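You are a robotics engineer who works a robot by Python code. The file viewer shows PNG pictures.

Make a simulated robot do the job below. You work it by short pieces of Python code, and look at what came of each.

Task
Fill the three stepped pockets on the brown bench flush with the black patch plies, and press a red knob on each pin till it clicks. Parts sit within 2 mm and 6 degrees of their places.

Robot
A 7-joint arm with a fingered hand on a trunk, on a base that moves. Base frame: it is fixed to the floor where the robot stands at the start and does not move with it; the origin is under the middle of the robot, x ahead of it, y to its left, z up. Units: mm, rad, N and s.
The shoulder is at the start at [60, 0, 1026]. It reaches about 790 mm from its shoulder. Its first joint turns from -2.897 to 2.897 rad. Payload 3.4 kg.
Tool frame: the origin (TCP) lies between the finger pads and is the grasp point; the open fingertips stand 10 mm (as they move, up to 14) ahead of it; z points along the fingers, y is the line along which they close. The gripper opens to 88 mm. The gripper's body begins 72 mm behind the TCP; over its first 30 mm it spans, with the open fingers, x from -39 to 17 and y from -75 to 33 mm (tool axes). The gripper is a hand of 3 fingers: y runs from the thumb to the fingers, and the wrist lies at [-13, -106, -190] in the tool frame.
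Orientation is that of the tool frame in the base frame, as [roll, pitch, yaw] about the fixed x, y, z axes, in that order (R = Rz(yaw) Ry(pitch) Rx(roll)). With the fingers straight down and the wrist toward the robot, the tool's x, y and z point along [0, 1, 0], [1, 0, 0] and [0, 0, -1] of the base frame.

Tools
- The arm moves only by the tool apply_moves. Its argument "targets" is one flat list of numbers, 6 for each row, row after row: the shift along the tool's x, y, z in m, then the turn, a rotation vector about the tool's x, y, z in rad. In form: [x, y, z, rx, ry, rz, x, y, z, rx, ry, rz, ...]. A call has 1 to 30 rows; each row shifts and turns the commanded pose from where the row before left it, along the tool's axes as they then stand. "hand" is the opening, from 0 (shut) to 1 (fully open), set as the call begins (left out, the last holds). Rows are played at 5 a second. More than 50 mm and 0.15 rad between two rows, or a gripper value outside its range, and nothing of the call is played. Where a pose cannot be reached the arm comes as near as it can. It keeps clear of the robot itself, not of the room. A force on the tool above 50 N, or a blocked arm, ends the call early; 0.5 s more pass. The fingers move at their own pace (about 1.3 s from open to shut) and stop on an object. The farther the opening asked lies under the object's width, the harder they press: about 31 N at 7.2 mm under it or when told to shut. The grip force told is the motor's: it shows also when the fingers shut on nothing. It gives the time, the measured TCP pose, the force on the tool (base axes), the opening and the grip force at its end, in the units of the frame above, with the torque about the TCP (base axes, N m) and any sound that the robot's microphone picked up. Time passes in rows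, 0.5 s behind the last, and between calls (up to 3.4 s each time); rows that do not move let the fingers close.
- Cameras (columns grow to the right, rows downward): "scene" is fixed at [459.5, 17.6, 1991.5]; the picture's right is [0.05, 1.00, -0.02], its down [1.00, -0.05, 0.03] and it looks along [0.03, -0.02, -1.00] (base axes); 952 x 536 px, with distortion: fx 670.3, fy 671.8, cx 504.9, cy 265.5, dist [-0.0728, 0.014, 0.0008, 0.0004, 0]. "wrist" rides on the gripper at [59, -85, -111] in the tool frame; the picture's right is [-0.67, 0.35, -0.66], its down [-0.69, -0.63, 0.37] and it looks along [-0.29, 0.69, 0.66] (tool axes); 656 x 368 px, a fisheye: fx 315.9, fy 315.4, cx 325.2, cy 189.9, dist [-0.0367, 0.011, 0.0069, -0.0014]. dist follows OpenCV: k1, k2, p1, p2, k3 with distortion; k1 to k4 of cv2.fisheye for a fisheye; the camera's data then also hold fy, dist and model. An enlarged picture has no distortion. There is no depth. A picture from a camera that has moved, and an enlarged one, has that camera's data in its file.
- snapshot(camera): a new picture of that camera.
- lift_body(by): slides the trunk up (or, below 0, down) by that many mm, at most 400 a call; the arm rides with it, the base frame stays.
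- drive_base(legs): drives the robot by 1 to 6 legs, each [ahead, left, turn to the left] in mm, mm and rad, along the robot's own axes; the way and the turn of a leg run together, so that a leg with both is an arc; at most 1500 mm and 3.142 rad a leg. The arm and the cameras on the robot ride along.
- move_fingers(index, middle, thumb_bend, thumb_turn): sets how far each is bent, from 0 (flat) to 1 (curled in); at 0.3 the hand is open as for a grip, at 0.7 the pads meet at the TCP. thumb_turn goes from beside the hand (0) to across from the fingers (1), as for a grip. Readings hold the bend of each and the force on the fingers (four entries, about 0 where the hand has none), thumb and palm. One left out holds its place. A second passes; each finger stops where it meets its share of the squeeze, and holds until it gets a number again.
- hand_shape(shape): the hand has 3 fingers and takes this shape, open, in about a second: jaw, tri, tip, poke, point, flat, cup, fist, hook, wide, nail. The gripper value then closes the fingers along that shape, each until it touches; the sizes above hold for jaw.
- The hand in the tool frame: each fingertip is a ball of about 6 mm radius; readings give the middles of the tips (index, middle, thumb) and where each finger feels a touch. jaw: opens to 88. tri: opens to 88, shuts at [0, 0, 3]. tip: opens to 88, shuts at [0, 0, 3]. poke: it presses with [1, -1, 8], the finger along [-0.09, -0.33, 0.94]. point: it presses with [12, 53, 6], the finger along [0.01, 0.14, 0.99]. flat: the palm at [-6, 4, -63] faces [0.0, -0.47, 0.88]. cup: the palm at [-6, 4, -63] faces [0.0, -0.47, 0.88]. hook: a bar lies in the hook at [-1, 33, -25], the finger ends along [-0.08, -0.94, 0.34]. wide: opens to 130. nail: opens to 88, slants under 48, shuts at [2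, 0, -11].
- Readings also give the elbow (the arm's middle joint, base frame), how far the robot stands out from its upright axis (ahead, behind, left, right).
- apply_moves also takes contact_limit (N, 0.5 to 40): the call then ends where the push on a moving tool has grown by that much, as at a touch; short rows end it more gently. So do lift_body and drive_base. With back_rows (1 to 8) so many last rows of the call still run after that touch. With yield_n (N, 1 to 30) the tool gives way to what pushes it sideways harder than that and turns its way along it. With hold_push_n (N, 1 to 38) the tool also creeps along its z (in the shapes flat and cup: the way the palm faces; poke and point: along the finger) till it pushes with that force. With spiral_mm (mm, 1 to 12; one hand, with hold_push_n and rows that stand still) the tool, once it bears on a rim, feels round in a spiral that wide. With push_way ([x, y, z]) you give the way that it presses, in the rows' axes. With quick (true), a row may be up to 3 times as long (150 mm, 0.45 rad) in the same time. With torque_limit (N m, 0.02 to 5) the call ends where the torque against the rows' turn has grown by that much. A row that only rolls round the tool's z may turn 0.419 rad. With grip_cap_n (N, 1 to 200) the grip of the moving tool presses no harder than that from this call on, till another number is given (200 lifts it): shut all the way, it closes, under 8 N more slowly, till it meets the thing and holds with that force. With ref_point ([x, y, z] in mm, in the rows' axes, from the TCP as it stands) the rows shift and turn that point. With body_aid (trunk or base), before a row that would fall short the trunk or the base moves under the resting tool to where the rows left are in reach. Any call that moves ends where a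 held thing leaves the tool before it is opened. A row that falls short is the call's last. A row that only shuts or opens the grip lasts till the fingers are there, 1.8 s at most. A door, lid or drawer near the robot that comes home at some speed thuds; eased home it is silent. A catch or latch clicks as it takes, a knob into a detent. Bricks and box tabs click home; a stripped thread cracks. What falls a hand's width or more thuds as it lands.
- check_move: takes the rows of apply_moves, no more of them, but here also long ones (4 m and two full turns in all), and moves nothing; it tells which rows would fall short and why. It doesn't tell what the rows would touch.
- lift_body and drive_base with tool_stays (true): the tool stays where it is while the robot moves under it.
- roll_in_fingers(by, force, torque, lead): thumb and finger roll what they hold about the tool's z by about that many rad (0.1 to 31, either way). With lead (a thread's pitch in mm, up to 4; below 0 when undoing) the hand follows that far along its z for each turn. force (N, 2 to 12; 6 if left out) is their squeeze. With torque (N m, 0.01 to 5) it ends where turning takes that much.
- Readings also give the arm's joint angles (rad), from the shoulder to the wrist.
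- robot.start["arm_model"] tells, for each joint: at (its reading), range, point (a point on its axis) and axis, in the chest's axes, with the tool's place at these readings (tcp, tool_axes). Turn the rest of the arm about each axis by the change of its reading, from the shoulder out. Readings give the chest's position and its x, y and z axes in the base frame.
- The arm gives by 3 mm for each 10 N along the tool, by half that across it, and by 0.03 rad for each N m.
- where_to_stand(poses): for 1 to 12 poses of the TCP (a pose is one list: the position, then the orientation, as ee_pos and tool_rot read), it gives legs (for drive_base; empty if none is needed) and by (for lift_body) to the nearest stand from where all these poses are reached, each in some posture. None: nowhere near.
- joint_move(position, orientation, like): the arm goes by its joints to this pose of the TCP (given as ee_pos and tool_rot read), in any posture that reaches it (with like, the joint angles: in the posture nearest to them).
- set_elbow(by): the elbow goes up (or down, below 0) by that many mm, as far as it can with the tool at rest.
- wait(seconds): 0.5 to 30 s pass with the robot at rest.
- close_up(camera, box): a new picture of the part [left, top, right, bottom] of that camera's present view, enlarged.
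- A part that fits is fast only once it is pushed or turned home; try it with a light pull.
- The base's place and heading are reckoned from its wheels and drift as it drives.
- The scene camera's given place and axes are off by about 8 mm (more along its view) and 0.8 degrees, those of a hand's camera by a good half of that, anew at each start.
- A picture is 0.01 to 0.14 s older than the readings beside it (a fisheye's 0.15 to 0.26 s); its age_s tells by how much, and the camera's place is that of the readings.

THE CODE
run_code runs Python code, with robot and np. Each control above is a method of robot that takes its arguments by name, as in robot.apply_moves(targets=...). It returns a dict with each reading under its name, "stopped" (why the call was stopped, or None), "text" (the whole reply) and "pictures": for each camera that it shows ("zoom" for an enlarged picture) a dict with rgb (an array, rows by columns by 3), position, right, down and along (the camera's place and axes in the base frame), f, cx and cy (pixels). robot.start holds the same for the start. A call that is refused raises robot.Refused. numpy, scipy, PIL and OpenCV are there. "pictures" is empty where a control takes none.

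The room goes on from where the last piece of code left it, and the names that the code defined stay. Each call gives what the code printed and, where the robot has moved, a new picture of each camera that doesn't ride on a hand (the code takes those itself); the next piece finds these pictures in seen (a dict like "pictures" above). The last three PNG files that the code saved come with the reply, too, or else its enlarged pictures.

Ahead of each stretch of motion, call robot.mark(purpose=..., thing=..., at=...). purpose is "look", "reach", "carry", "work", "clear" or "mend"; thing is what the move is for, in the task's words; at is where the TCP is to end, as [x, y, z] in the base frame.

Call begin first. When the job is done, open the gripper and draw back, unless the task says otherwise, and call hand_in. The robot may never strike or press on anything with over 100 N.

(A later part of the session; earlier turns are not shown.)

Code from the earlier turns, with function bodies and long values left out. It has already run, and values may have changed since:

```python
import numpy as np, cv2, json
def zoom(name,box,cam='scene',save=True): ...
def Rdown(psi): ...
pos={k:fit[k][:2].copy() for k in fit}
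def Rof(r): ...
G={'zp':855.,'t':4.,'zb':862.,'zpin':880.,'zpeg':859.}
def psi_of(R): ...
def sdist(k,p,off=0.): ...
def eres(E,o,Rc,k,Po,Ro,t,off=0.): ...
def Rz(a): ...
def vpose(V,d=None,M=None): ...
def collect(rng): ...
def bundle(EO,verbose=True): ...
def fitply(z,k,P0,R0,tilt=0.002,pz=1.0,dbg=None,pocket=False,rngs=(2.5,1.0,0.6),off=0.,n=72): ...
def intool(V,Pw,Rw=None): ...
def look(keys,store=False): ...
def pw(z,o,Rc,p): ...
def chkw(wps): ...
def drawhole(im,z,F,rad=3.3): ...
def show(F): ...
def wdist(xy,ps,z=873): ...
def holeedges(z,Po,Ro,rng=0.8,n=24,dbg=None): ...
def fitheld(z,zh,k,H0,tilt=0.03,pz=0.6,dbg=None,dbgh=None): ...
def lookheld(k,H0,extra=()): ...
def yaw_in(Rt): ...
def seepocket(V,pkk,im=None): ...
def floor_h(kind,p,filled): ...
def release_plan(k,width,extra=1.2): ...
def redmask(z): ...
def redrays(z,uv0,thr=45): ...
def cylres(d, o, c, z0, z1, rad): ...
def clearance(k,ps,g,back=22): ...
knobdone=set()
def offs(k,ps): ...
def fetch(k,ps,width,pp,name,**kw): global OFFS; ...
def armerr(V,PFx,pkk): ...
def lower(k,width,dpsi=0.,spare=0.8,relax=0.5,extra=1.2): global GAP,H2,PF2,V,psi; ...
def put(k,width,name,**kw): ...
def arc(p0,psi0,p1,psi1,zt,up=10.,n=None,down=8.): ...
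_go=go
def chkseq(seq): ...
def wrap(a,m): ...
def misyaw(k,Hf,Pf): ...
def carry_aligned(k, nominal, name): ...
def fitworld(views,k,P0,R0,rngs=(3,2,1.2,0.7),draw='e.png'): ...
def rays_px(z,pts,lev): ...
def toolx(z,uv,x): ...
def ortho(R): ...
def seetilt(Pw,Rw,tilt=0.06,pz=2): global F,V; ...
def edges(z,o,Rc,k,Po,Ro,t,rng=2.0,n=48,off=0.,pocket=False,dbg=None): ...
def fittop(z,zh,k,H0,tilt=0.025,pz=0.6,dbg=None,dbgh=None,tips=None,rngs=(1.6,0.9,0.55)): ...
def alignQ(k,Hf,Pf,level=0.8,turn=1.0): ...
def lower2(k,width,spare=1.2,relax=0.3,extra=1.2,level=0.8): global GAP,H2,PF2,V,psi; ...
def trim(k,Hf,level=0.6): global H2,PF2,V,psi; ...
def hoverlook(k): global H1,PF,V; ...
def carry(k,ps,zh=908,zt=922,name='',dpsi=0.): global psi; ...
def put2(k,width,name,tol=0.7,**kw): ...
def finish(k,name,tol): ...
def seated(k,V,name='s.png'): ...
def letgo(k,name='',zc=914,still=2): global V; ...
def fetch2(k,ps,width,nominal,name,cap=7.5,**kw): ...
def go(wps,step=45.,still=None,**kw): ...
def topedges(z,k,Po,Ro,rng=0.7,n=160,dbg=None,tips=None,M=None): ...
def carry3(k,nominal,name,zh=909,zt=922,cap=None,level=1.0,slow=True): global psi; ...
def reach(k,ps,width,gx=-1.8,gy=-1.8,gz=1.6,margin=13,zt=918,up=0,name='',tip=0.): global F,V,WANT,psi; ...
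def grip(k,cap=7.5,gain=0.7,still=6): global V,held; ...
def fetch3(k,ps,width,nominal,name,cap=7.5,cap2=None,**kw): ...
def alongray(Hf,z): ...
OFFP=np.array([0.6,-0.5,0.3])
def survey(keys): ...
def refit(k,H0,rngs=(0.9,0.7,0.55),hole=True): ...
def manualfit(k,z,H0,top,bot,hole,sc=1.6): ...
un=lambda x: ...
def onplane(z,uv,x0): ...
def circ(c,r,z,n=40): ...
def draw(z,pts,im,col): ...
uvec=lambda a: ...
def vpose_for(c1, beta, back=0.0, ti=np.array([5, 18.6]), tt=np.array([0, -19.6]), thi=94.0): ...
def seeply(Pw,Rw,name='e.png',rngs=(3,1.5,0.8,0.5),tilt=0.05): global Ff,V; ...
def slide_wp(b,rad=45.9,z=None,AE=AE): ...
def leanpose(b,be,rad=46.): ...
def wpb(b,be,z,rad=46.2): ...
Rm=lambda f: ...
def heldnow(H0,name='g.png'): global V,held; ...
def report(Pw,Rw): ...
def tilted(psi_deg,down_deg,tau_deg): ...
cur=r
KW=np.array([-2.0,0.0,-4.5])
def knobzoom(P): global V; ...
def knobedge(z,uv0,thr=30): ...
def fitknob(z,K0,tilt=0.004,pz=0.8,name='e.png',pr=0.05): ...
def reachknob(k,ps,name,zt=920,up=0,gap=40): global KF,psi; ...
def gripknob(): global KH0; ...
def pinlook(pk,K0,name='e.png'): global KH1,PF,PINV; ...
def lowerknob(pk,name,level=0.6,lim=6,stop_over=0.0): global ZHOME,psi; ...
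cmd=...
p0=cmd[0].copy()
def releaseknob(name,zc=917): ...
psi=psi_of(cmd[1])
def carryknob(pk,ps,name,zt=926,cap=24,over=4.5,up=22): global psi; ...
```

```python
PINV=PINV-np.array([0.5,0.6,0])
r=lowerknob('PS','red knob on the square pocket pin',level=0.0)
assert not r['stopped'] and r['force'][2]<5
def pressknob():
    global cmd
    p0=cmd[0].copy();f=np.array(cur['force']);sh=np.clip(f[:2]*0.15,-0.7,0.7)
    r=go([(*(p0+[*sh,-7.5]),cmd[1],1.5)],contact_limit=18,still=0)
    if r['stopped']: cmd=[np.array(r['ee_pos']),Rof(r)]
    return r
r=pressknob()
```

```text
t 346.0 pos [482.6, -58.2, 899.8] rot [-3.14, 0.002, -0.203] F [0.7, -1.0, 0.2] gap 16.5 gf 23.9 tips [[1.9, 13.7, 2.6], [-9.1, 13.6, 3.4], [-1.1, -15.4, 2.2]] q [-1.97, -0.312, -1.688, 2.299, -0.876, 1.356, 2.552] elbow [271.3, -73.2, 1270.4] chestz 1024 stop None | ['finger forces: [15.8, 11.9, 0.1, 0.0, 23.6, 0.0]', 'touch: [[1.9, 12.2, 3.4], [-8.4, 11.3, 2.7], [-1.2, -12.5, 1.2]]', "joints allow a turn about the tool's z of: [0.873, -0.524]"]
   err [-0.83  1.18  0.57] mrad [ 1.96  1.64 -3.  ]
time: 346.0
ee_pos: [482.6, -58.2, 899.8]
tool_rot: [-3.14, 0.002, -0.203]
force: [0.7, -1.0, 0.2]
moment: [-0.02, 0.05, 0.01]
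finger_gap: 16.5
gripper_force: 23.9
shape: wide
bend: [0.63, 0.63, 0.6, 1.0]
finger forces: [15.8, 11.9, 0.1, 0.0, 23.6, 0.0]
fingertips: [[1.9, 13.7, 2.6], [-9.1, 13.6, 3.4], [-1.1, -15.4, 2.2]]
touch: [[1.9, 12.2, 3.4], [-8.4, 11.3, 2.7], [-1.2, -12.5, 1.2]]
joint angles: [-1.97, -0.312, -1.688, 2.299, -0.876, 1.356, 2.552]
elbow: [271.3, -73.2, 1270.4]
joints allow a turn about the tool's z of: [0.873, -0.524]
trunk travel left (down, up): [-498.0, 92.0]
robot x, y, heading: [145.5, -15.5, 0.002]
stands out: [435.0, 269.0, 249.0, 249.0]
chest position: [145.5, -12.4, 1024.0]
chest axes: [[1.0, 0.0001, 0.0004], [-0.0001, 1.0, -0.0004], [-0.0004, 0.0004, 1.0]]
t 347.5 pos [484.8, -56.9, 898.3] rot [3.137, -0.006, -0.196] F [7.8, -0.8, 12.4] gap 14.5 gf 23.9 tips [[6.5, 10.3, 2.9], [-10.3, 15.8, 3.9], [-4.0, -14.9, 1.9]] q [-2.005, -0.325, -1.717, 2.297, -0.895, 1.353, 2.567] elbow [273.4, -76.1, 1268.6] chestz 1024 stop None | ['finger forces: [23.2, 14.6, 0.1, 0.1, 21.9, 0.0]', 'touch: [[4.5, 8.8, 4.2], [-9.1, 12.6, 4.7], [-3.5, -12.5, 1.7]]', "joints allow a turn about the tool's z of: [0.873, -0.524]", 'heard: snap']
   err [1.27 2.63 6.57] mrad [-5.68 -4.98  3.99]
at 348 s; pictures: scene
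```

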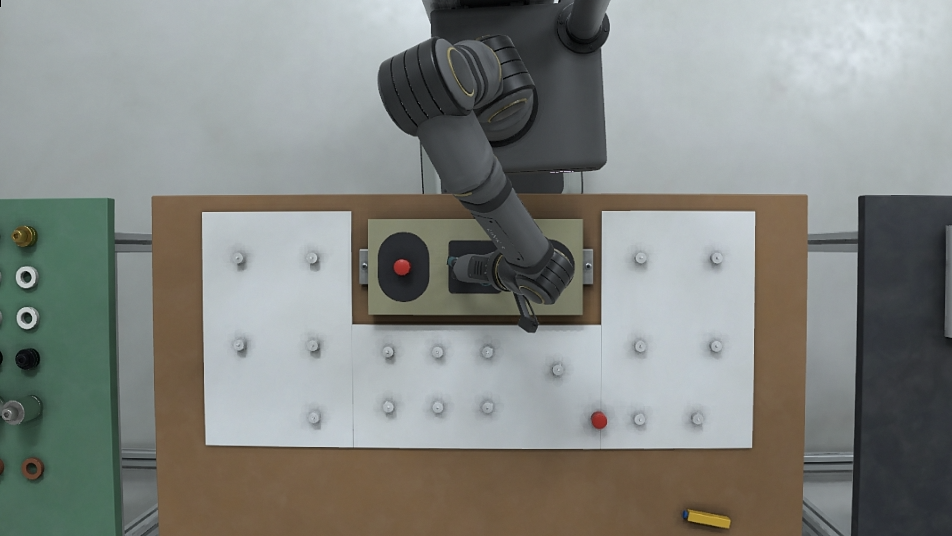

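```python
p0=cmd[0].copy()
r=go([(*(p0+[0.7,0,4]),cmd[1]),(*(p0+[1.1,0,6]),cmd[1]),(*(p0+[1.2,0,7.2]),cmd[1])],still=2,grip_cap_n=18)
if r['stopped']: cmd=[np.array(r['ee_pos']),Rof(r)]
pinlook('PS',KH1)
```

```text
t 349.2 pos [483.8, -57.3, 898.4] rot [-3.139, 0.001, -0.2] F [-0.2, 1.1, -5.0] gap 15.4 gf 17.9 tips [[6.5, 12.0, 2.6], [-10.7, 14.6, 3.4], [2.0, -15.1, 2.2]] q [-1.981, -0.314, -1.698, 2.3, -0.881, 1.351, 2.555] elbow [272.3, -76.5, 1271.0] chestz 1024 stop None | ['mean force: [1.44, 1.47, -4.29]', 'finger forces: [11.2, 8.6, 0.0, 0.0, 14.5, 0.1]', 'touch: [[6.5, 9.8, 3.5], [-10.2, 11.5, 3.3], [1.7, -12.5, 0.8]]', "joints allow a turn about the tool's z of: [0.873, -0.524]"]
   err [-0.93  2.23 -0.53] mrad [ 2.74  0.46 -0.  ]
knob top [-3.03  0.55 -3.5 ] mouth [-3.19  1.01 16.5 ] x [ -0.94   0.62   0.36 -14.52  22.41  -0.01] sd [ 0.18  0.23  0.26  4.58 14.01  0.04] n 92 of 145 rms 0.05
pocket P [-2.48 -0.25 15.37] x [ 0.83  0.36 -1.33 -0.01  0.08 -1.52] sd [0.02 0.03 0.05 0.91 0.97 0.53] n 85 rms 0.17
pin tip - mouth (base) [ 0.95  1.09 17.38] knob tilt (deg, base xy) [-1.1   0.73] mouth over block -1.1 arm err [-1.38  2.01 -2.31]
at 349 s; pictures: scene, e.png, p.png
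```

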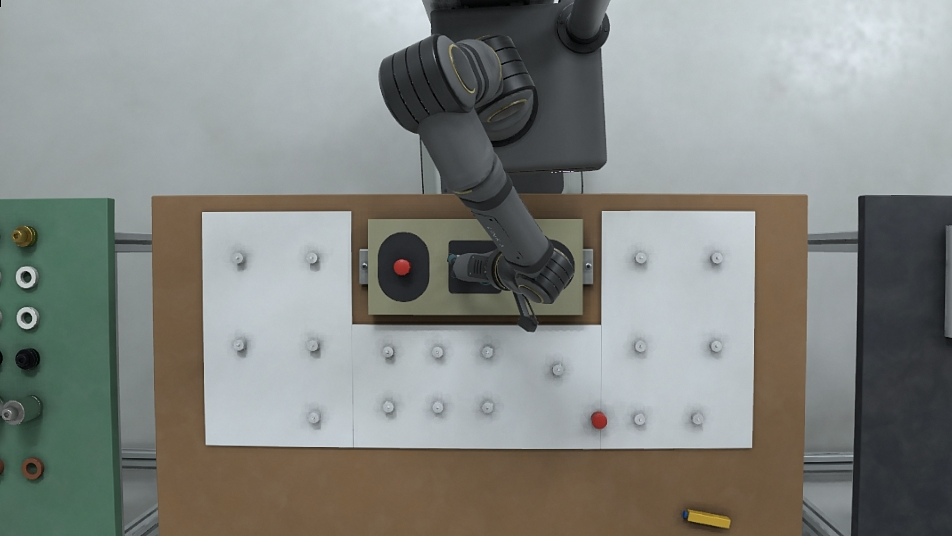

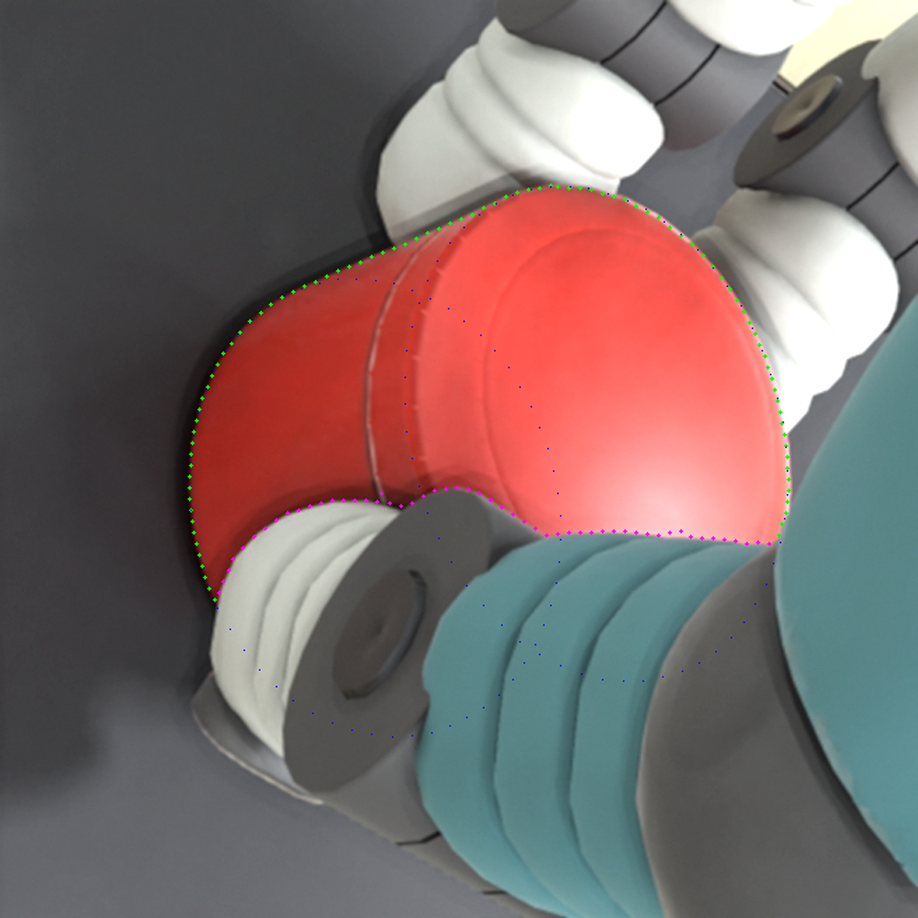

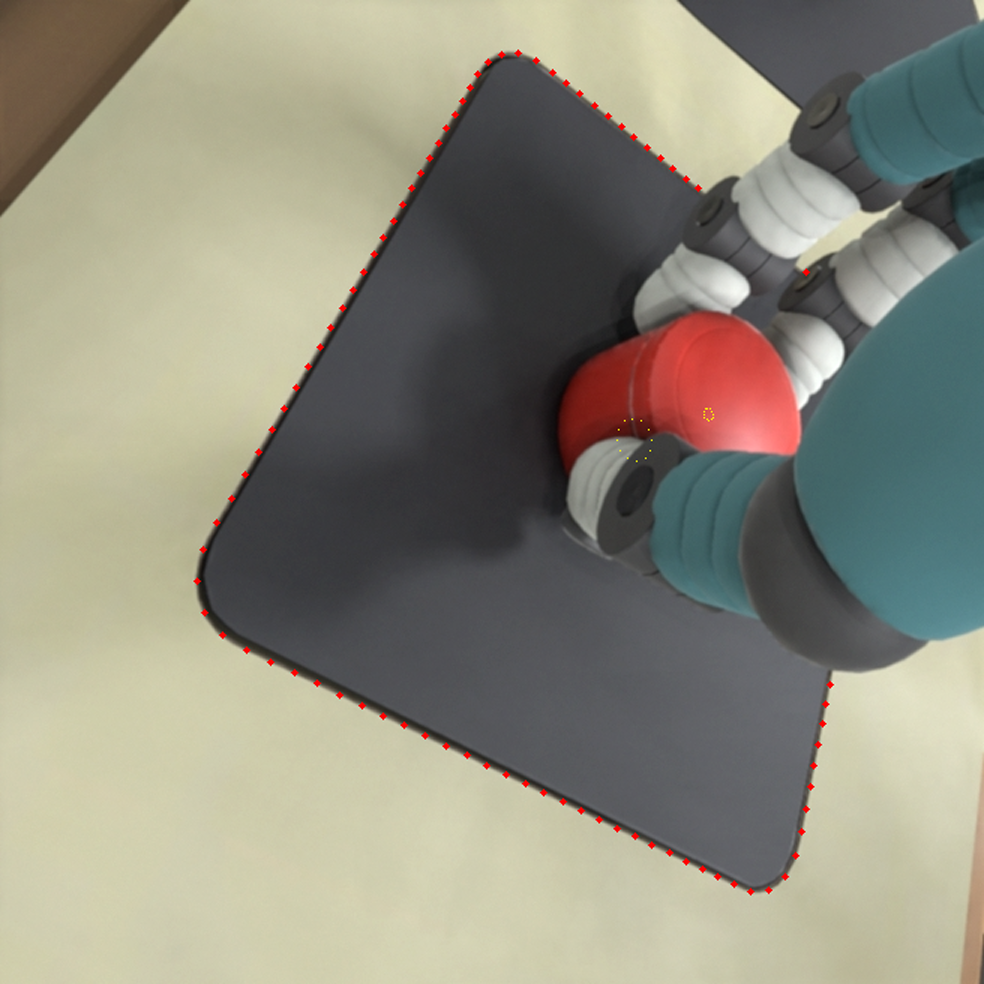

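```python
psi=psi_of(cmd[1])
releaseknob('red knob on the square pocket pin');knobdone.add('K2')
reachknob('K3',0.7,'red knob',zt=920)
```

```text
t 350.4 pos [484.4, -58.3, 898.3] rot [-3.141, -0.001, -0.203] F [0.4, -0.6, 0.0] gap 36.3 gf 0.1 tips [[5.6, 24.3, 2.7], [-10.4, 25.3, 3.0], [1.1, -26.7, 3.4]] q [-1.988, -0.319, -1.707, 2.295, -0.883, 1.353, 2.557] elbow [273.1, -74.6, 1271.5] chestz 1024 stop None | ['mean force: [0.02, 0.28, -0.07]', 'finger forces: [0.1, 0.0, 0.0, 0.1, 0.0, 0.1]', "joints allow a turn about the tool's z of: [0.873, -0.524]"]
   err [-0.33  1.23  0.37] mrad [ 0.38 -1.1  -3.  ]
t 351.3 pos [483.1, -57.3, 916.7] rot [-3.141, -0.001, -0.203] F [0.0, 0.2, 0.0] gap 39.1 gf 0.1 tips [[5.1, 25.6, 3.0], [-10.3, 26.7, 4.3], [-0.4, -26.7, 3.1]] q [-1.847, -0.264, -1.566, 2.276, -0.826, 1.372, 2.487] elbow [258.8, -66.8, 1275.2] chestz 1024 stop None | ['finger forces: [0.0, 0.0, 0.0, 0.1, 0.1, 0.1]', "joints allow a turn about the tool's z of: [0.873, -0.698]"]
   err [-1.63  2.23 -0.3 ] mrad [ 0.38 -1.1  -3.  ]
Traceback (most recent call last):
  File "code149", line 3, in <module>
    reachknob('K3',0.7,'red knob',zt=920)
    ~~~~~~~~~^^^^^^^^^^^^^^^^^^^^^^^^^^^^
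  File "code139", line 40, in reachknob
    c=chkw(wps);assert c.startswith('every row'),c
                       ~~~~~~~~~~~~^^^^^^^^^^^^^
AssertionError: would fall short: row 8, 9 (row 8: joint 1 at its end (1 is at the shoulder); short by 33.0 mm and 0.087 rad; another posture of the arm reaches the last pose; with body_aid the robot looks for a place from which the rows are in reach)
at 351 s; pictures: scene
```

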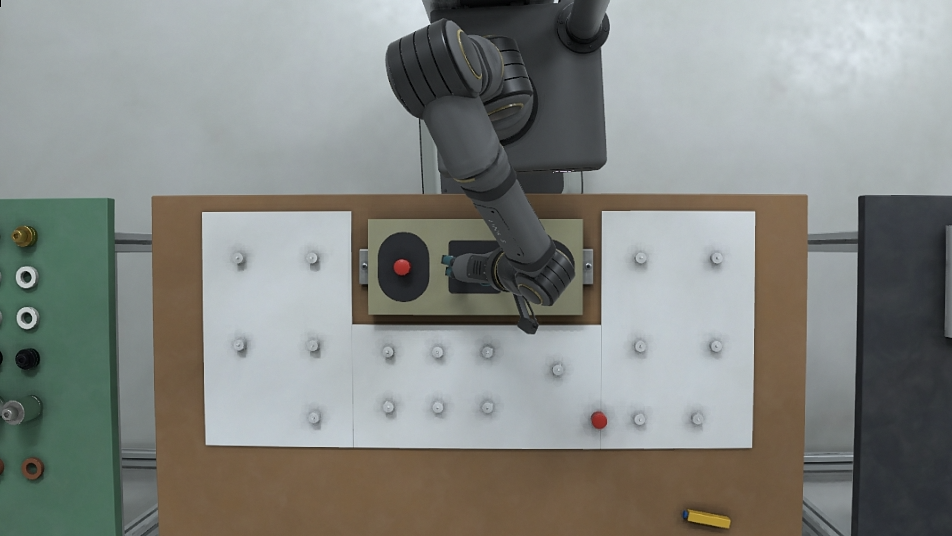

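```python
def curved(p0,ps0,p1,ps1,zt,bul,turnlead=1.0,down=8):
    w=arc(p0,ps0,p1,ps1,zt,up=0,down=down);out=[]
    L=np.linalg.norm((p1-p0)[:2]);u=(p1-p0)[:2]/L;nrm=np.array([-u[1],u[0]])
    for x in w:
        f=np.clip((np.array(x[:2])-p0[:2])@u/L,0,1)
        out.append((*(np.array(x[:2])+nrm*bul*4*f*(1-f)),x[2],ps0+(ps1-ps0)*f**turnlead,49.5))
    return out
for ps in (0.5,0.7,1.0,1.3,1.52):
    tgt=np.r_[pos['K3'],874]-Rdown(ps)@KW
    for bul in (0,40,80):
        for tl_ in (1.0,1.6):
            wps=curved(cmd[0],psi,tgt+[0,0,16],ps,920,bul,tl_)+[(*tgt,ps,8)]
            print(ps,bul,tl_,chkw(wps)[:110])
```

```text
0.5 0 1.0 would fall short: row 7, 8, 9 (row 7: joint 1, 6 at its end (1 is at the shoulder); short by 13.0 mm and 0.017
0.5 0 1.6 would fall short: row 7, 8, 9 (row 7: joint 1, 6 at its end (1 is at the shoulder); short by 23.0 mm and 0.07 
0.5 40 1.0 would fall short: row 7, 8, 9 (row 7: joint 1, 6 at its end (1 is at the shoulder); short by 24.0 mm and 0.052
0.5 40 1.6 would fall short: row 7, 8, 9 (row 7: joint 1, 6 at its end (1 is at the shoulder); short by 39.0 mm and 0.105
0.5 80 1.0 would fall short: row 8, 9, 10, 11, 14 (row 8: joint 1, 6 at its end (1 is at the shoulder); short by 27.0 mm 
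0.5 80 1.6 would fall short: row 7, 8, 9, 11 (row 7: joint 1, 6 at its end (1 is at the shoulder); short by 19.0 mm and 0
0.7 0 1.0 would fall short: row 8, 9 (row 8: joint 1 at its end (1 is at the shoulder); short by 33.0 mm and 0.087 rad; 
0.7 0 1.6 would fall short: row 7, 8, 9, 10, 11, 12 (row 7: joint 1 at its end (1 is at the shoulder); short by 5.0 mm a
0.7 40 1.0 would fall short: row 8, 9 (row 8: joint 1 at its end (1 is at the shoulder); short by 45.0 mm and 0.105 rad; 
0.7 40 1.6 would fall short: row 7, 8, 9, 10, 11, 12 (row 7: joint 1, 6 at its end (1 is at the shoulder); short by 17.0 
0.7 80 1.0 would fall short: row 9, 10, 11 (row 9: joint 1, 6 at its end (1 is at the shoulder); short by 22.0 mm and 0.0
0.7 80 1.6 would fall short: row 8, 9, 11 (row 8: joint 1, 6 at its end (1 is at the shoulder); short by 25.0 mm and 0.07
1.0 0 1.0 every row is in reach
1.0 0 1.6 every row is in reach
1.0 40 1.0 every row is in reach
1.0 40 1.6 every row is in reach
1.0 80 1.0 every row is in reach
1.0 80 1.6 every row is in reach
1.3 0 1.0 every row is in reach
1.3 0 1.6 every row is in reach
1.3 40 1.0 every row is in reach
1.3 40 1.6 every row is in reach
1.3 80 1.0 every row is in reach
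1.3 80 1.6 every row is in reach
1.52 0 1.0 every row is in reach
1.52 0 1.6 every row is in reach
1.52 40 1.0 every row is in reach
1.52 40 1.6 every row is in reach
1.52 80 1.0 every row is in reach
1.52 80 1.6 every row is in reach
at 351 s; pictures: scene
```

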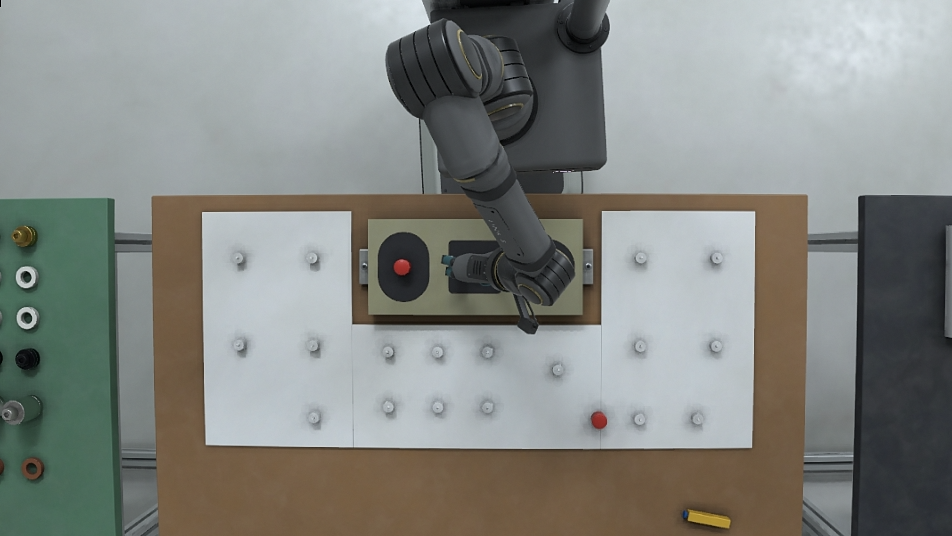

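```python
ps=1.25;tgt=np.r_[pos['K3'],874]-Rdown(ps)@KW
w1=[(*x[:3],x[3],49.5) for x in arc(cmd[0],psi,tgt+[0,0,16],ps,920,up=0,down=8)]+[(*tgt,ps,8)]
t2=np.r_[pos['PC'],917.];w2=[(*x[:3],x[3],49.5) for x in arc(tgt,ps,t2,0.6,926,up=22,down=4)]+[(*pos['PC'],890.,0.6)]
c=chkw(w1+w2);print(len(w1+w2),c);assert c.startswith('every row')
reachknob('K3',ps,'red knob',zt=920)
```

```text
25 every row is in reach
t 355.9 pos [752.1, 143.4, 870.6] rot [-3.139, -0.001, 1.252] F [0.1, -0.1, 0.3] gap 39.1 gf 0.0 tips [[5.1, 25.6, 3.0], [-10.3, 26.7, 4.3], [-0.4, -26.7, 3.1]] q [-2.824, -1.068, -2.011, 1.431, -1.66, 1.121, 1.485] elbow [436.2, -54.3, 1136.2] chestz 1024 stop None | ['mean force: [0.09, 0.0, 0.08]', 'finger forces: [0.0, 0.0, 0.0, 0.0, 0.0, 0.0]', "joints allow a turn about the tool's z of: [0.175, -1.745]"]
   err [-1.23  1.17  0.93] mrad [1.76 2.15 2.  ]
knob top [-4.29  1.79 -3.86] mouth [-4.26  1.84 16.14] x [-2.32  0.14 -0.18  0.83 -0.54 -0.1 ] sd [0.22 0.29 0.4  3.38 3.03 0.06] n 137 of 146 rms 0.09
pose [-1.97  1.64 -3.68] to correct [-2.29  1.79  0.64]
at 356 s; pictures: scene, e.png
```

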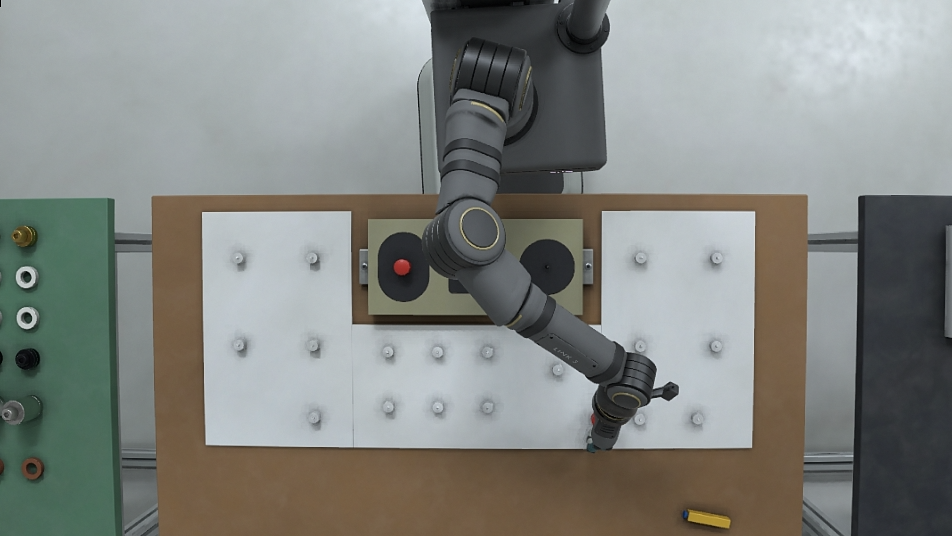

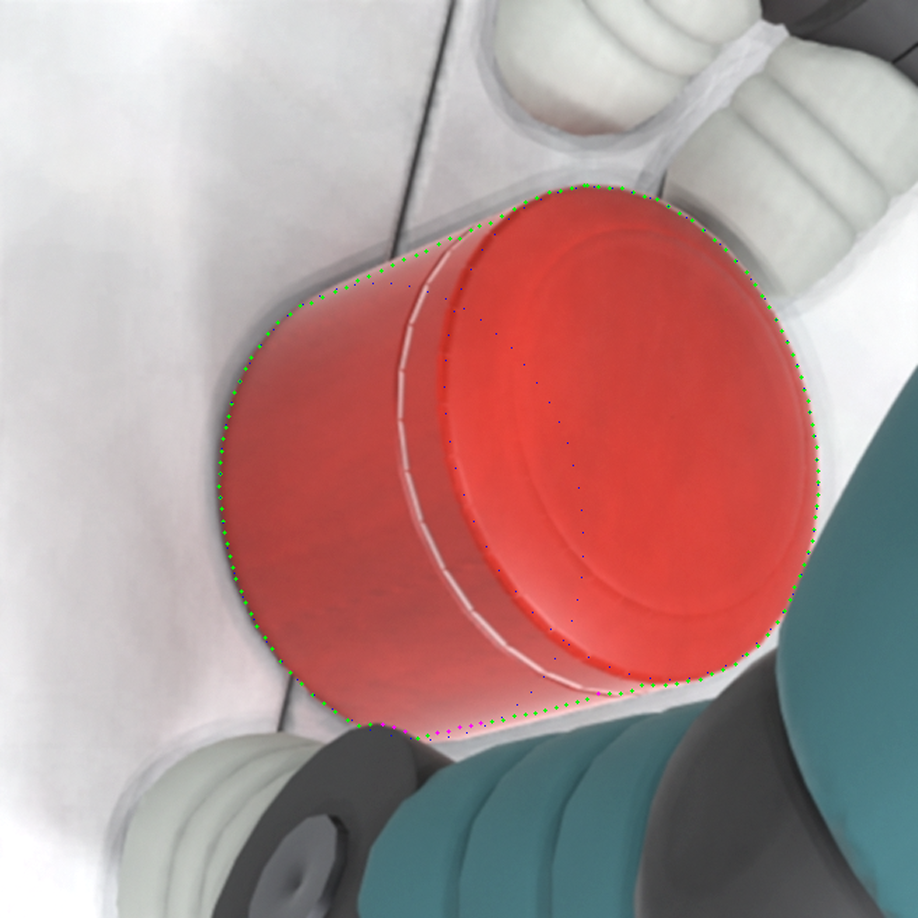

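```python
e=(KF['P']-np.array([-1.6,0,-4.5]))*0.9
_go([(*(cmd[0]+cmd[1]@e),cmd[1])],still=6,hand=0.0,grip_cap_n=7.5)
assert cur['gripper_force']>4 and 15<cur['finger_gap']<28
KF=dict(KF);KF['P']=KF['P']-e
KH0=fitknob(knobzoom(KW),KF,tilt=0.02,pz=0.6,name='g.png')
assert np.abs(KH0['P']-KW).max()<3
carryknob('PC',0.6,'red knob',cap=21,up=20)
```

```text
t 357.7 pos [753.1, 140.2, 868.9] rot [-3.139, -0.001, 1.252] F [0.7, 1.1, -0.1] gap 19.3 gf 5.2 tips [[4.7, 16.2, 2.6], [-10.1, 13.7, 4.2], [-0.4, -17.9, 2.0]] q [-2.819, -1.068, -2.011, 1.431, -1.662, 1.115, 1.482] elbow [439.7, -61.9, 1136.0] chestz 1024 stop None | ['mean force: [0.06, -0.16, 0.0]', 'finger forces: [2.4, 3.4, 0.1, 0.0, 5.7, 0.0]', 'touch: [[4.4, 12.4, 3.6], [-6.8, 10.4, 4.2], [0.4, -13.0, 1.9]]', "joints allow a turn about the tool's z of: [0.175, -1.745]"]
   err [-1.    0.77 -0.19] mrad [1.76 2.15 2.  ]
knob top [-0.93  0.09 -3.79] mouth [-0.43 -0.12 16.2 ] x [ 0.94 -0.09  0.64 26.31  4.87 -0.01] sd [0.16 0.2  0.27 8.32 7.46 0.04] n 98 of 142 rms 0.04
t 360.8 pos [486.7, 65.4, 919.9] rot [-3.141, -0.007, 0.6] F [-0.3, -1.0, -0.1] gap 17.1 gf 14.9 tips [[5.7, 15.5, 2.8], [-9.2, 13.1, 4.1], [-0.4, -17.3, 2.4]] q [-2.089, -0.552, -1.302, 2.395, -1.162, 1.433, 2.365] elbow [295.3, -109.7, 1252.3] chestz 1023 stop None | ['mean force: [-0.19, 0.01, -0.16]', 'finger forces: [7.9, 7.5, 0.1, 0.1, 14.7, 0.0]', 'touch: [[5.3, 11.6, 3.2], [-7.0, 10.5, 3.2], [-0.2, -12.8, 1.4]]', "joints allow a turn about the tool's z of: [1.222, -0.349]"]
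   err [-0.64  1.86  1.7 ] mrad [ 4.44 -5.44  0.  ]
knob top [-0.98 -0.01 -3.82] mouth [-0.42  0.18 16.18] x [ -0.05  -0.1   -0.02  -3.57 -19.72   0.05] sd [ 0.16  0.21  0.26 10.44  9.01  0.04] n 95 of 142 rms 0.07
pocket P [-1.66  2.5  37.28] x [-0.93  0.12 -1.2   0.27  1.16  0.06] sd [ 0.02  0.03  0.05  1.05  0.88 99.96] n 90 rms 0.28
pin tip - mouth (base) [ 0.38 -2.53 -4.86] knob tilt (deg, base xy) [ 0.69 -1.82] mouth over block 21.1 arm err [-0.28  2.45  0.34]
at 361 s; pictures: scene, g.png, e.png, p.png
```

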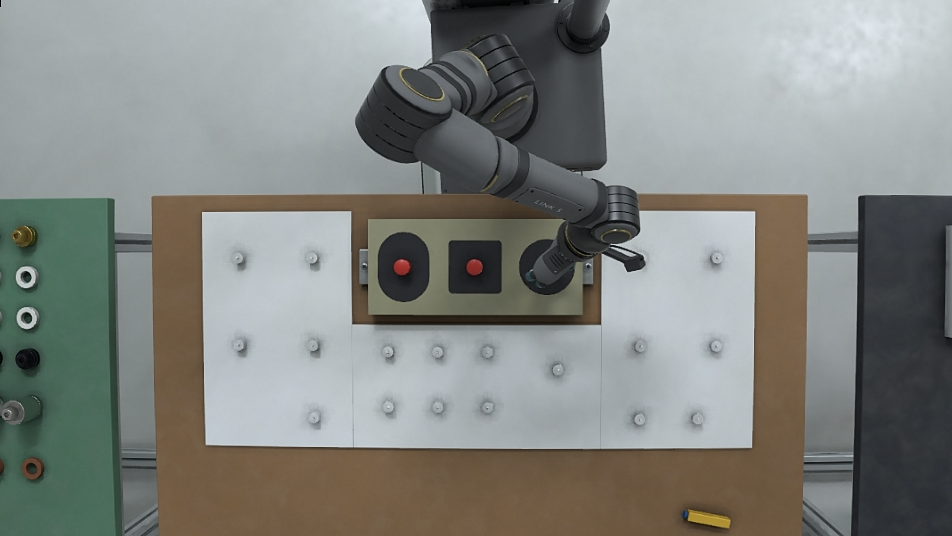

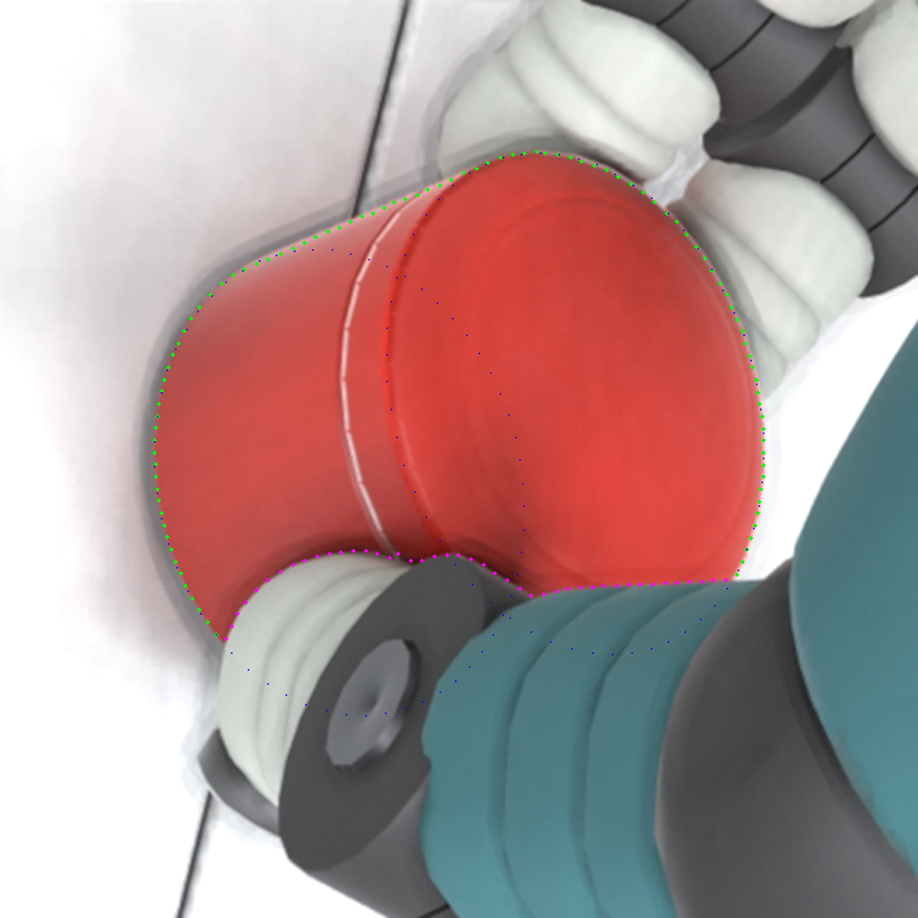

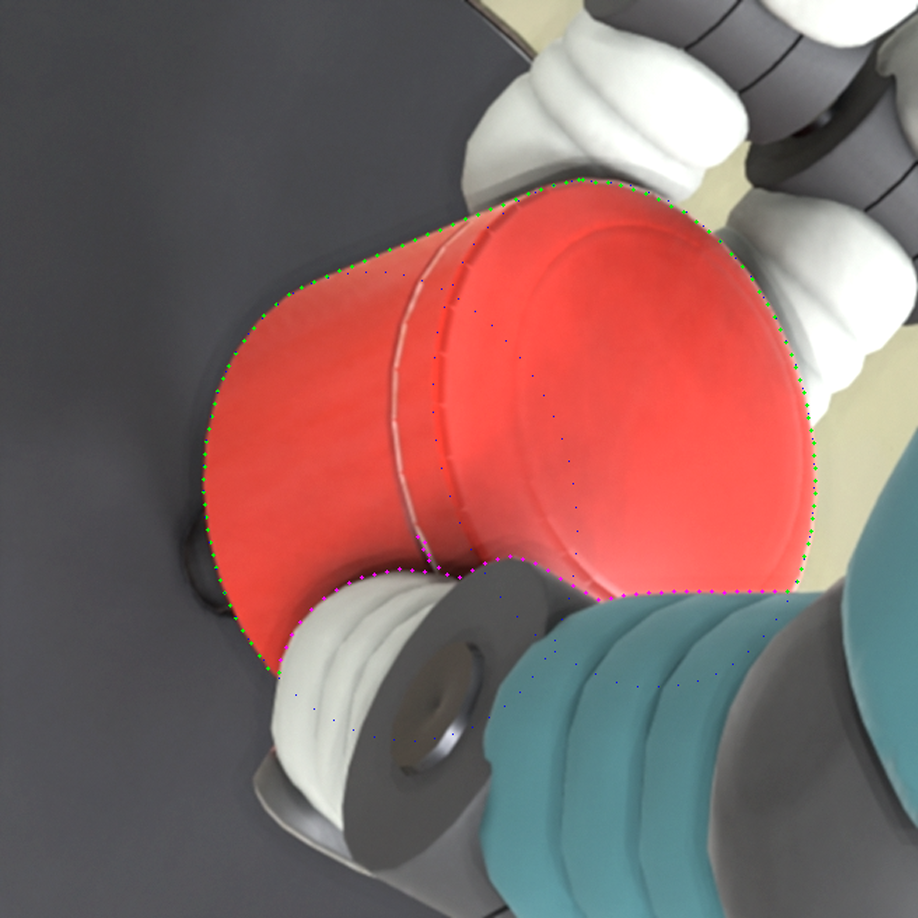

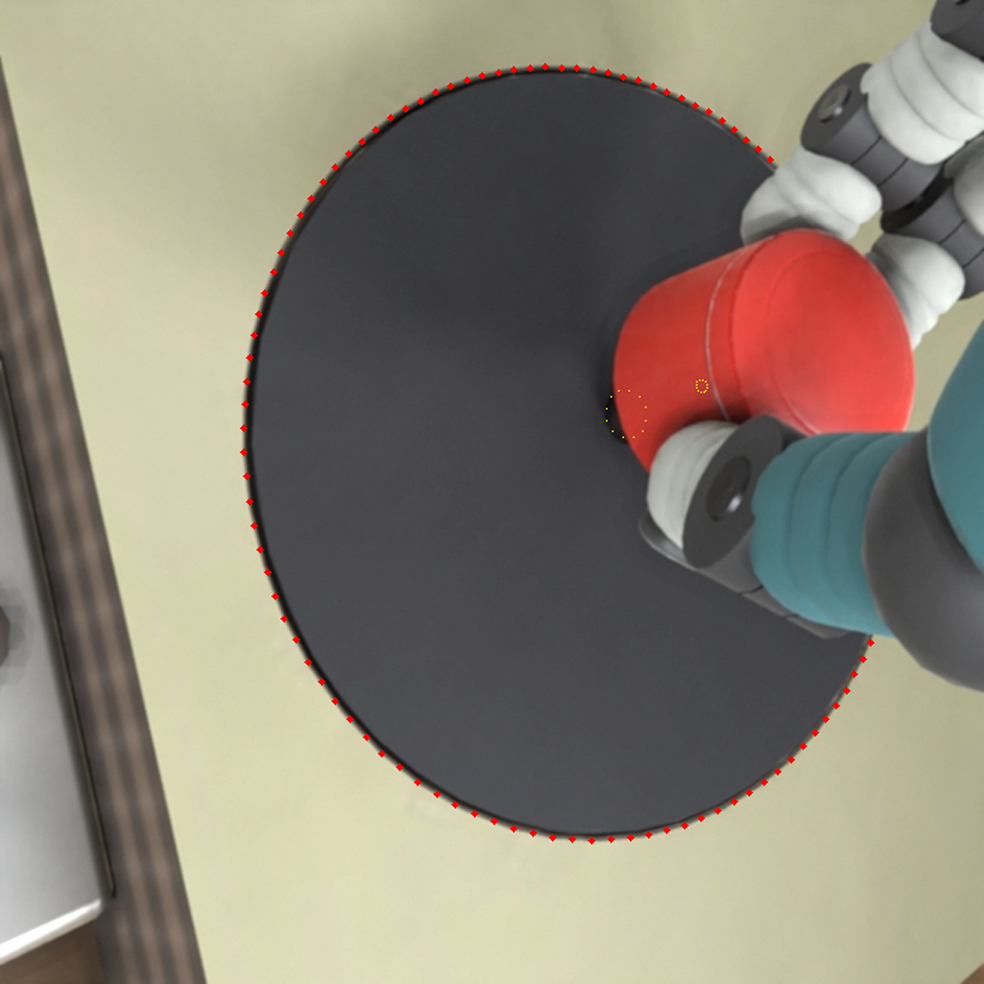

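```python
PINV=PINV-np.array([-0.1,0.8,0])
r=lowerknob('PC','red knob on the round pocket pin',level=0.4)
assert not r['stopped'] and r['force'][2]<6
r=pressknob()
```

```text
t 362.8 pos [487.6, 61.5, 899.1] rot [-3.141, 0.014, 0.602] F [2.6, 2.2, 2.1] gap 16.5 gf 18.1 tips [[5.7, 15.5, 2.8], [-9.9, 13.2, 4.3], [1.5, -17.1, 1.3]] q [-2.168, -0.525, -1.422, 2.414, -1.187, 1.374, 2.391] elbow [305.3, -101.9, 1250.3] chestz 1024 stop None | ['finger forces: [9.1, 6.3, 0.0, 0.0, 15.6, 0.0]', 'touch: [[4.7, 12.4, 3.5], [-8.5, 10.2, 3.5], [0.7, -12.3, 2.8]]', "joints allow a turn about the tool's z of: [1.222, -0.349]"]
   err [-0.24  0.63  2.02] mrad [-2.62 -0.82  2.01]
time: 362.8
ee_pos: [487.6, 61.5, 899.1]
tool_rot: [-3.141, 0.014, 0.602]
force: [2.6, 2.2, 2.1]
moment: [0.0, -0.05, -0.03]
finger_gap: 16.5
gripper_force: 18.1
shape: wide
bend: [0.62, 0.63, 0.61, 1.0]
finger forces: [9.1, 6.3, 0.0, 0.0, 15.6, 0.0]
fingertips: [[5.7, 15.5, 2.8], [-9.9, 13.2, 4.3], [1.5, -17.1, 1.3]]
touch: [[4.7, 12.4, 3.5], [-8.5, 10.2, 3.5], [0.7, -12.3, 2.8]]
joint angles: [-2.168, -0.525, -1.422, 2.414, -1.187, 1.374, 2.391]
elbow: [305.3, -101.9, 1250.3]
joints allow a turn about the tool's z of: [1.222, -0.349]
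trunk travel left (down, up): [-498.0, 92.0]
robot x, y, heading: [145.5, -15.5, 0.002]
stands out: [376.0, 269.0, 249.0, 249.0]
chest position: [144.8, -11.1, 1023.6]
chest axes: [[1.0, 0.0001, 0.0003], [-0.0001, 1.0, -0.0007], [-0.0003, 0.0007, 1.0]]
t 364.4 pos [487.7, 62.7, 896.8] rot [3.138, 0.012, 0.603] F [3.3, 1.8, 15.4] gap 15.8 gf 20.9 tips [[4.0, 15.0, 3.2], [-11.0, 11.7, 3.2], [1.5, -17.1, 1.3]] q [-2.189, -0.517, -1.447, 2.414, -1.192, 1.363, 2.4] elbow [305.7, -95.4, 1253.5] chestz 1024 stop None | ['finger forces: [14.2, 10.1, 0.1, 0.1, 21.8, 0.0]', 'touch: [[4.1, 11.8, 2.5], [-8.5, 10.8, 4.3], [0.2, -13.7, 2.7]]', "joints allow a turn about the tool's z of: [1.047, -0.349]", 'heard: snap']
   err [-0.53  1.5   7.22] mrad [-4.93 -4.84  3.06]
at 364 s; pictures: scene
```

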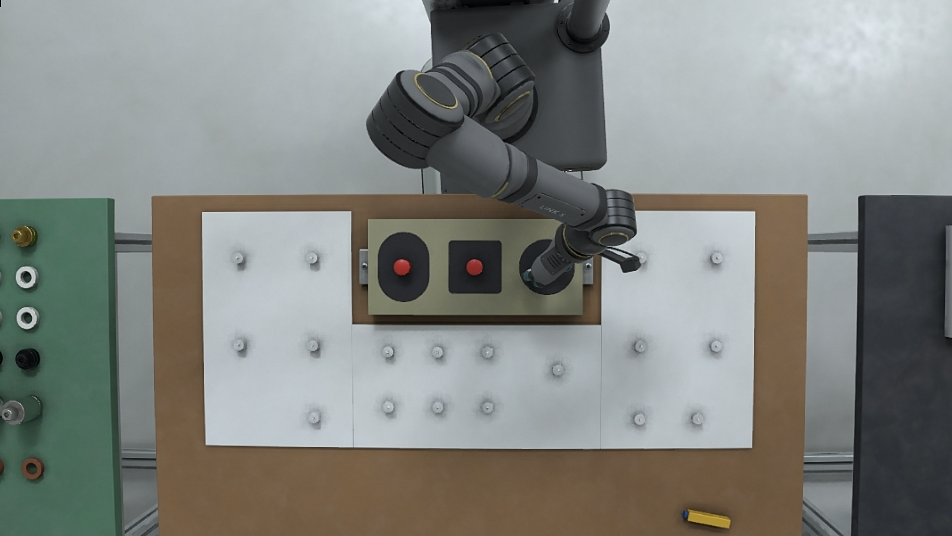

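```python
p0=cmd[0].copy()
r=go([(*(p0+[0.3,0.2,4]),cmd[1]),(*(p0+[0.4,0.2,6.3]),cmd[1]),(*(p0+[0.4,0.2,7.6]),cmd[1])],still=2)
if r['stopped']: cmd=[np.array(r['ee_pos']),Rof(r)]
pinlook('PC',KH1)
```

```text
t 366.1 pos [487.3, 60.9, 898.7] rot [3.141, 0.016, 0.602] F [3.0, 2.6, -1.6] gap 15.6 gf 21.3 tips [[4.0, 15.0, 3.2], [-9.5, 12.3, 4.9], [1.4, -16.8, 2.7]] q [-2.175, -0.517, -1.431, 2.41, -1.183, 1.365, 2.389] elbow [302.9, -94.5, 1256.0] chestz 1024 stop None | ['mean force: [2.2, 2.41, -1.35]', 'finger forces: [12.5, 8.7, 0.0, 0.1, 20.3, 0.0]', 'touch: [[3.7, 11.5, 2.2], [-8.3, 10.2, 4.0], [-0.1, -14.3, 2.2]]', "joints allow a turn about the tool's z of: [1.222, -0.349]"]
   err [-1.33 -0.5   1.52] mrad [-4.72  0.16  2.03]
knob top [-0.75 -0.18 -3.58] mouth [-0.58  0.17 16.41] x [  0.23  -0.16   0.23 -20.78  -1.46   0.02] sd [ 0.17  0.22  0.26 10.39  9.01  0.04] n 95 of 141 rms 0.06
pocket P [ 0.04 -0.89 15.5 ] x [-0.46  0.88 -0.93 -1.01  0.21 -0.02] sd [ 0.02  0.02  0.04  1.    0.78 99.96] n 86 rms 0.31
pin tip - mouth (base) [-0.09  1.25 17.16] knob tilt (deg, base xy) [-1.02 -0.27] mouth over block -0.9 arm err [-0.75  1.11 -0.43]
at 366 s; pictures: scene, e.png, p.png
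```

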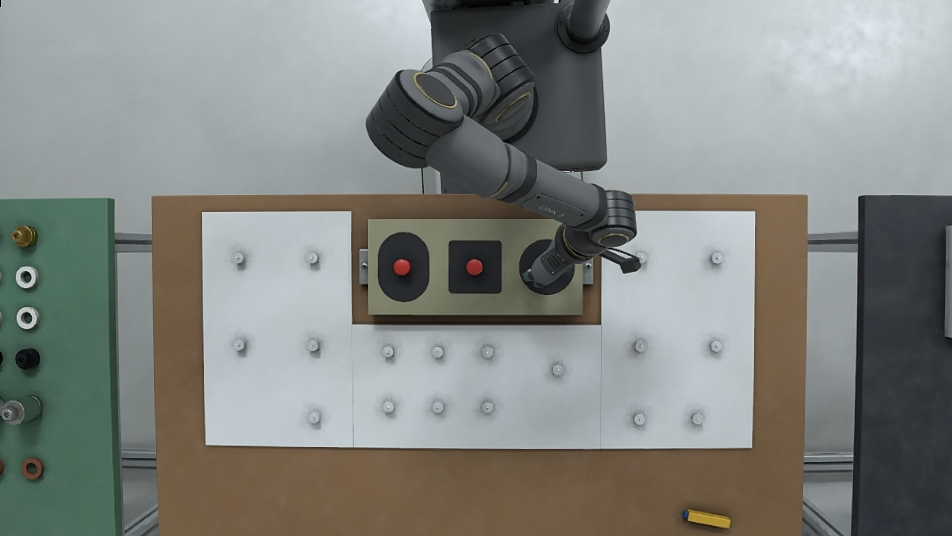

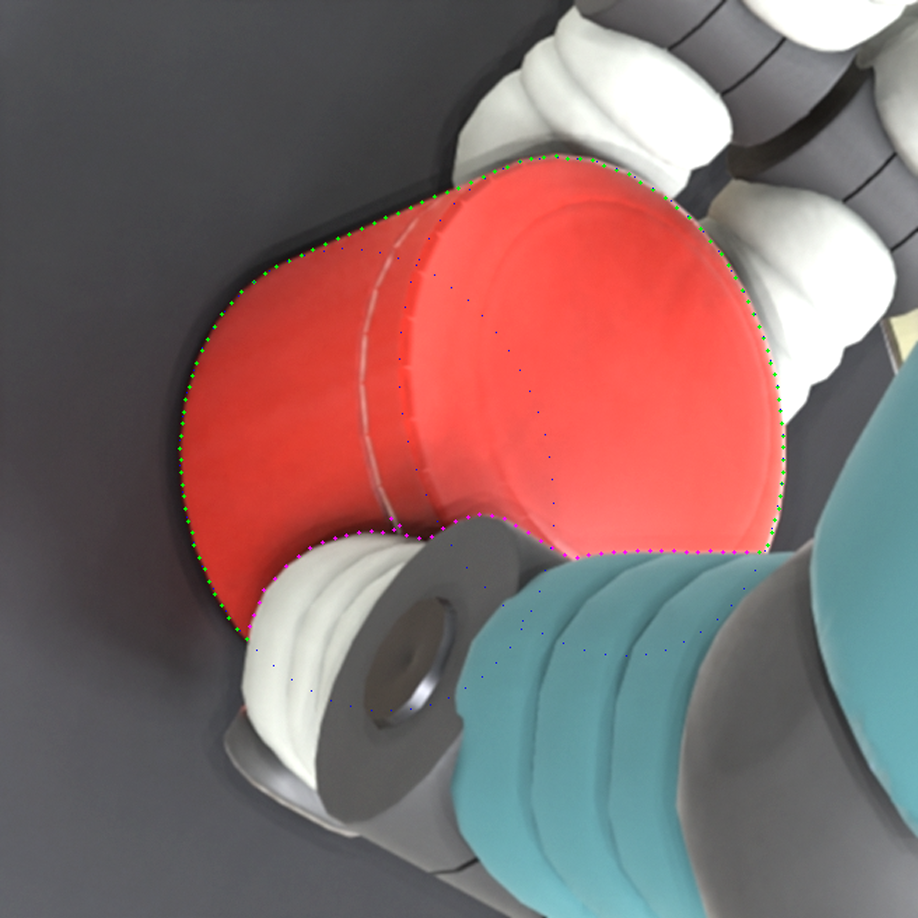

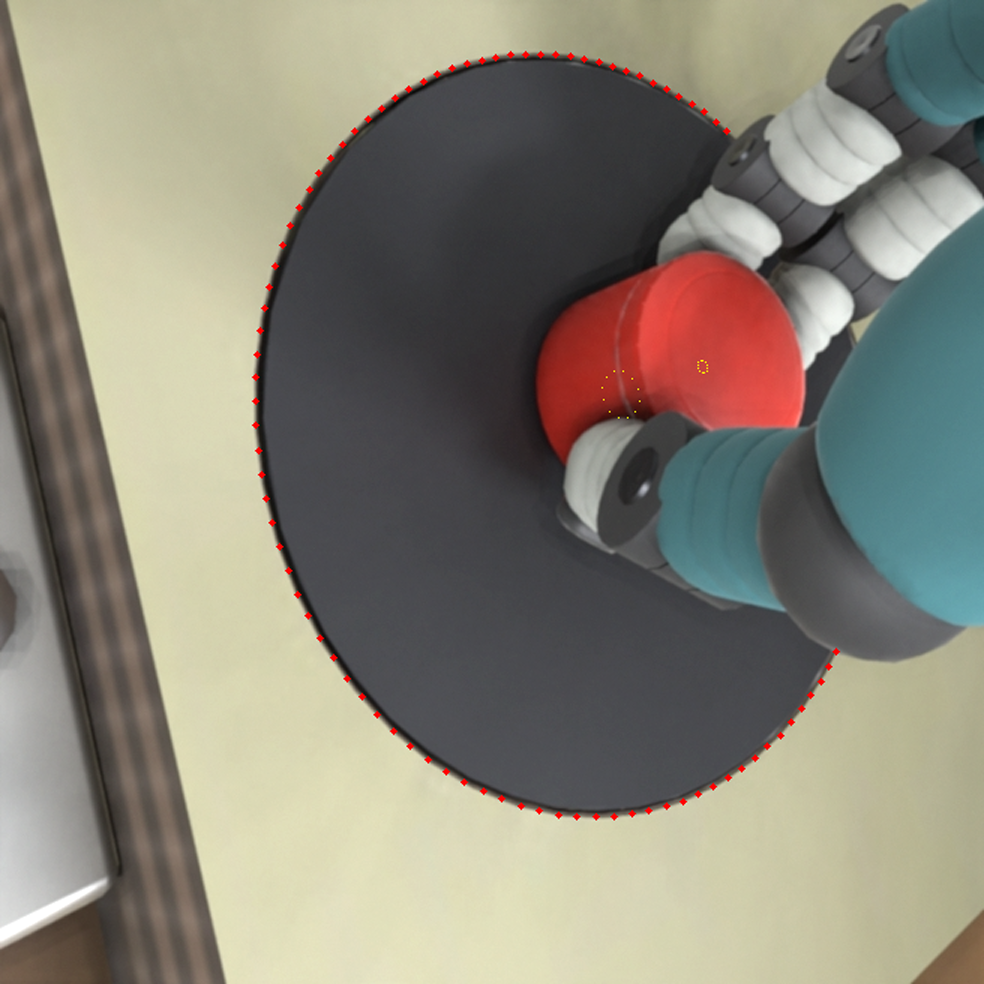

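```python
r=_go([(*(cmd[0]+[0.3,0.3,1.1]),cmd[1])],still=2)
assert r['mean force'][2]<-2.5
psi=psi_of(cmd[1])
p0=cmd[0].copy();end=np.array([480.,190.,1010.])
w2=[(*(p0+[0,0,8]),cmd[1]),(*(p0+[0,0,28]),psi),(p0[0],p0[1]+14,p0[2]+62,psi+0.05),(484,110,990,psi+0.12),(482,152,1004,psi+0.2),(*end,psi+0.27)]
c=chkw(w2);print(c);assert c.startswith('every row')
robot.mark(purpose='clear',thing='red knob on the round pocket pin',at=[float(x) for x in end])
r=_go([(*(p0+[0,0,-1]),cmd[1])],still=2,hand=60/130)
r=_go(w2,still=2);psi=psi_of(cmd[1])
z=zoom('a',[355,205,600,330])
```

```text
t 366.8 pos [487.2, 61.0, 899.0] rot [-3.14, 0.016, 0.602] F [2.3, 2.2, -5.3] gap 15.6 gf 21.2 tips [[4.0, 15.0, 3.2], [-9.5, 12.3, 4.9], [-1.2, -16.5, 1.8]] q [-2.171, -0.517, -1.428, 2.412, -1.182, 1.367, 2.389] elbow [307.2, -96.3, 1252.8] chestz 1024 stop None | ['mean force: [2.34, 1.99, -4.31]', 'finger forces: [12.4, 8.4, 0.1, 0.0, 19.4, 0.0]', 'touch: [[4.4, 11.7, 2.6], [-7.8, 9.8, 4.0], [-0.3, -13.4, 1.7]]', "joints allow a turn about the tool's z of: [1.222, -0.349]"]
   err [-1.73 -0.7   0.72] mrad [-2.92  1.39  2.  ]
every row is in reach
t 368.0 pos [488.1, 63.4, 899.7] rot [-3.139, 0.016, 0.603] F [-0.1, 0.8, 0.3] gap 48.1 gf 0.1 tips [[4.9, 33.0, 4.2], [-8.7, 30.7, 3.2], [0.0, -32.2, 2.5]] q [-2.173, -0.515, -1.428, 2.409, -1.178, 1.367, 2.388] elbow [304.4, -94.7, 1256.0] chestz 1024 stop None | ['mean force: [0.35, 0.45, -0.56]', 'finger forces: [0.1, 0.0, 0.0, 0.0, 0.1, 0.1]', "joints allow a turn about the tool's z of: [1.222, -0.349]"]
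   err [-0.83  1.7   2.42] mrad [-2.1   1.96  2.99]
t 370.9 pos [477.4, 189.9, 1010.3] rot [-3.138, -0.003, 0.869] F [0.4, 0.7, -0.6] gap 60.9 gf 0.0 tips [[4.6, 35.0, 4.4], [-8.7, 35.9, 4.0], [0.6, -37.2, 2.6]] q [-2.436, -0.347, -1.304, 2.028, -0.944, 1.525, 2.091] elbow [288.7, -40.1, 1273.8] chestz 1024 stop None | ['mean force: [0.04, 0.51, -0.13]', 'finger forces: [0.0, 0.0, 0.0, 0.0, 0.0, 0.1]', "joints allow a turn about the tool's z of: [0.349, -4.014]"]
   err [-2.6 -0.1  0.3] mrad [ 4.61  0.81 -1.02]
at 371 s; pictures: scene, a.png
```

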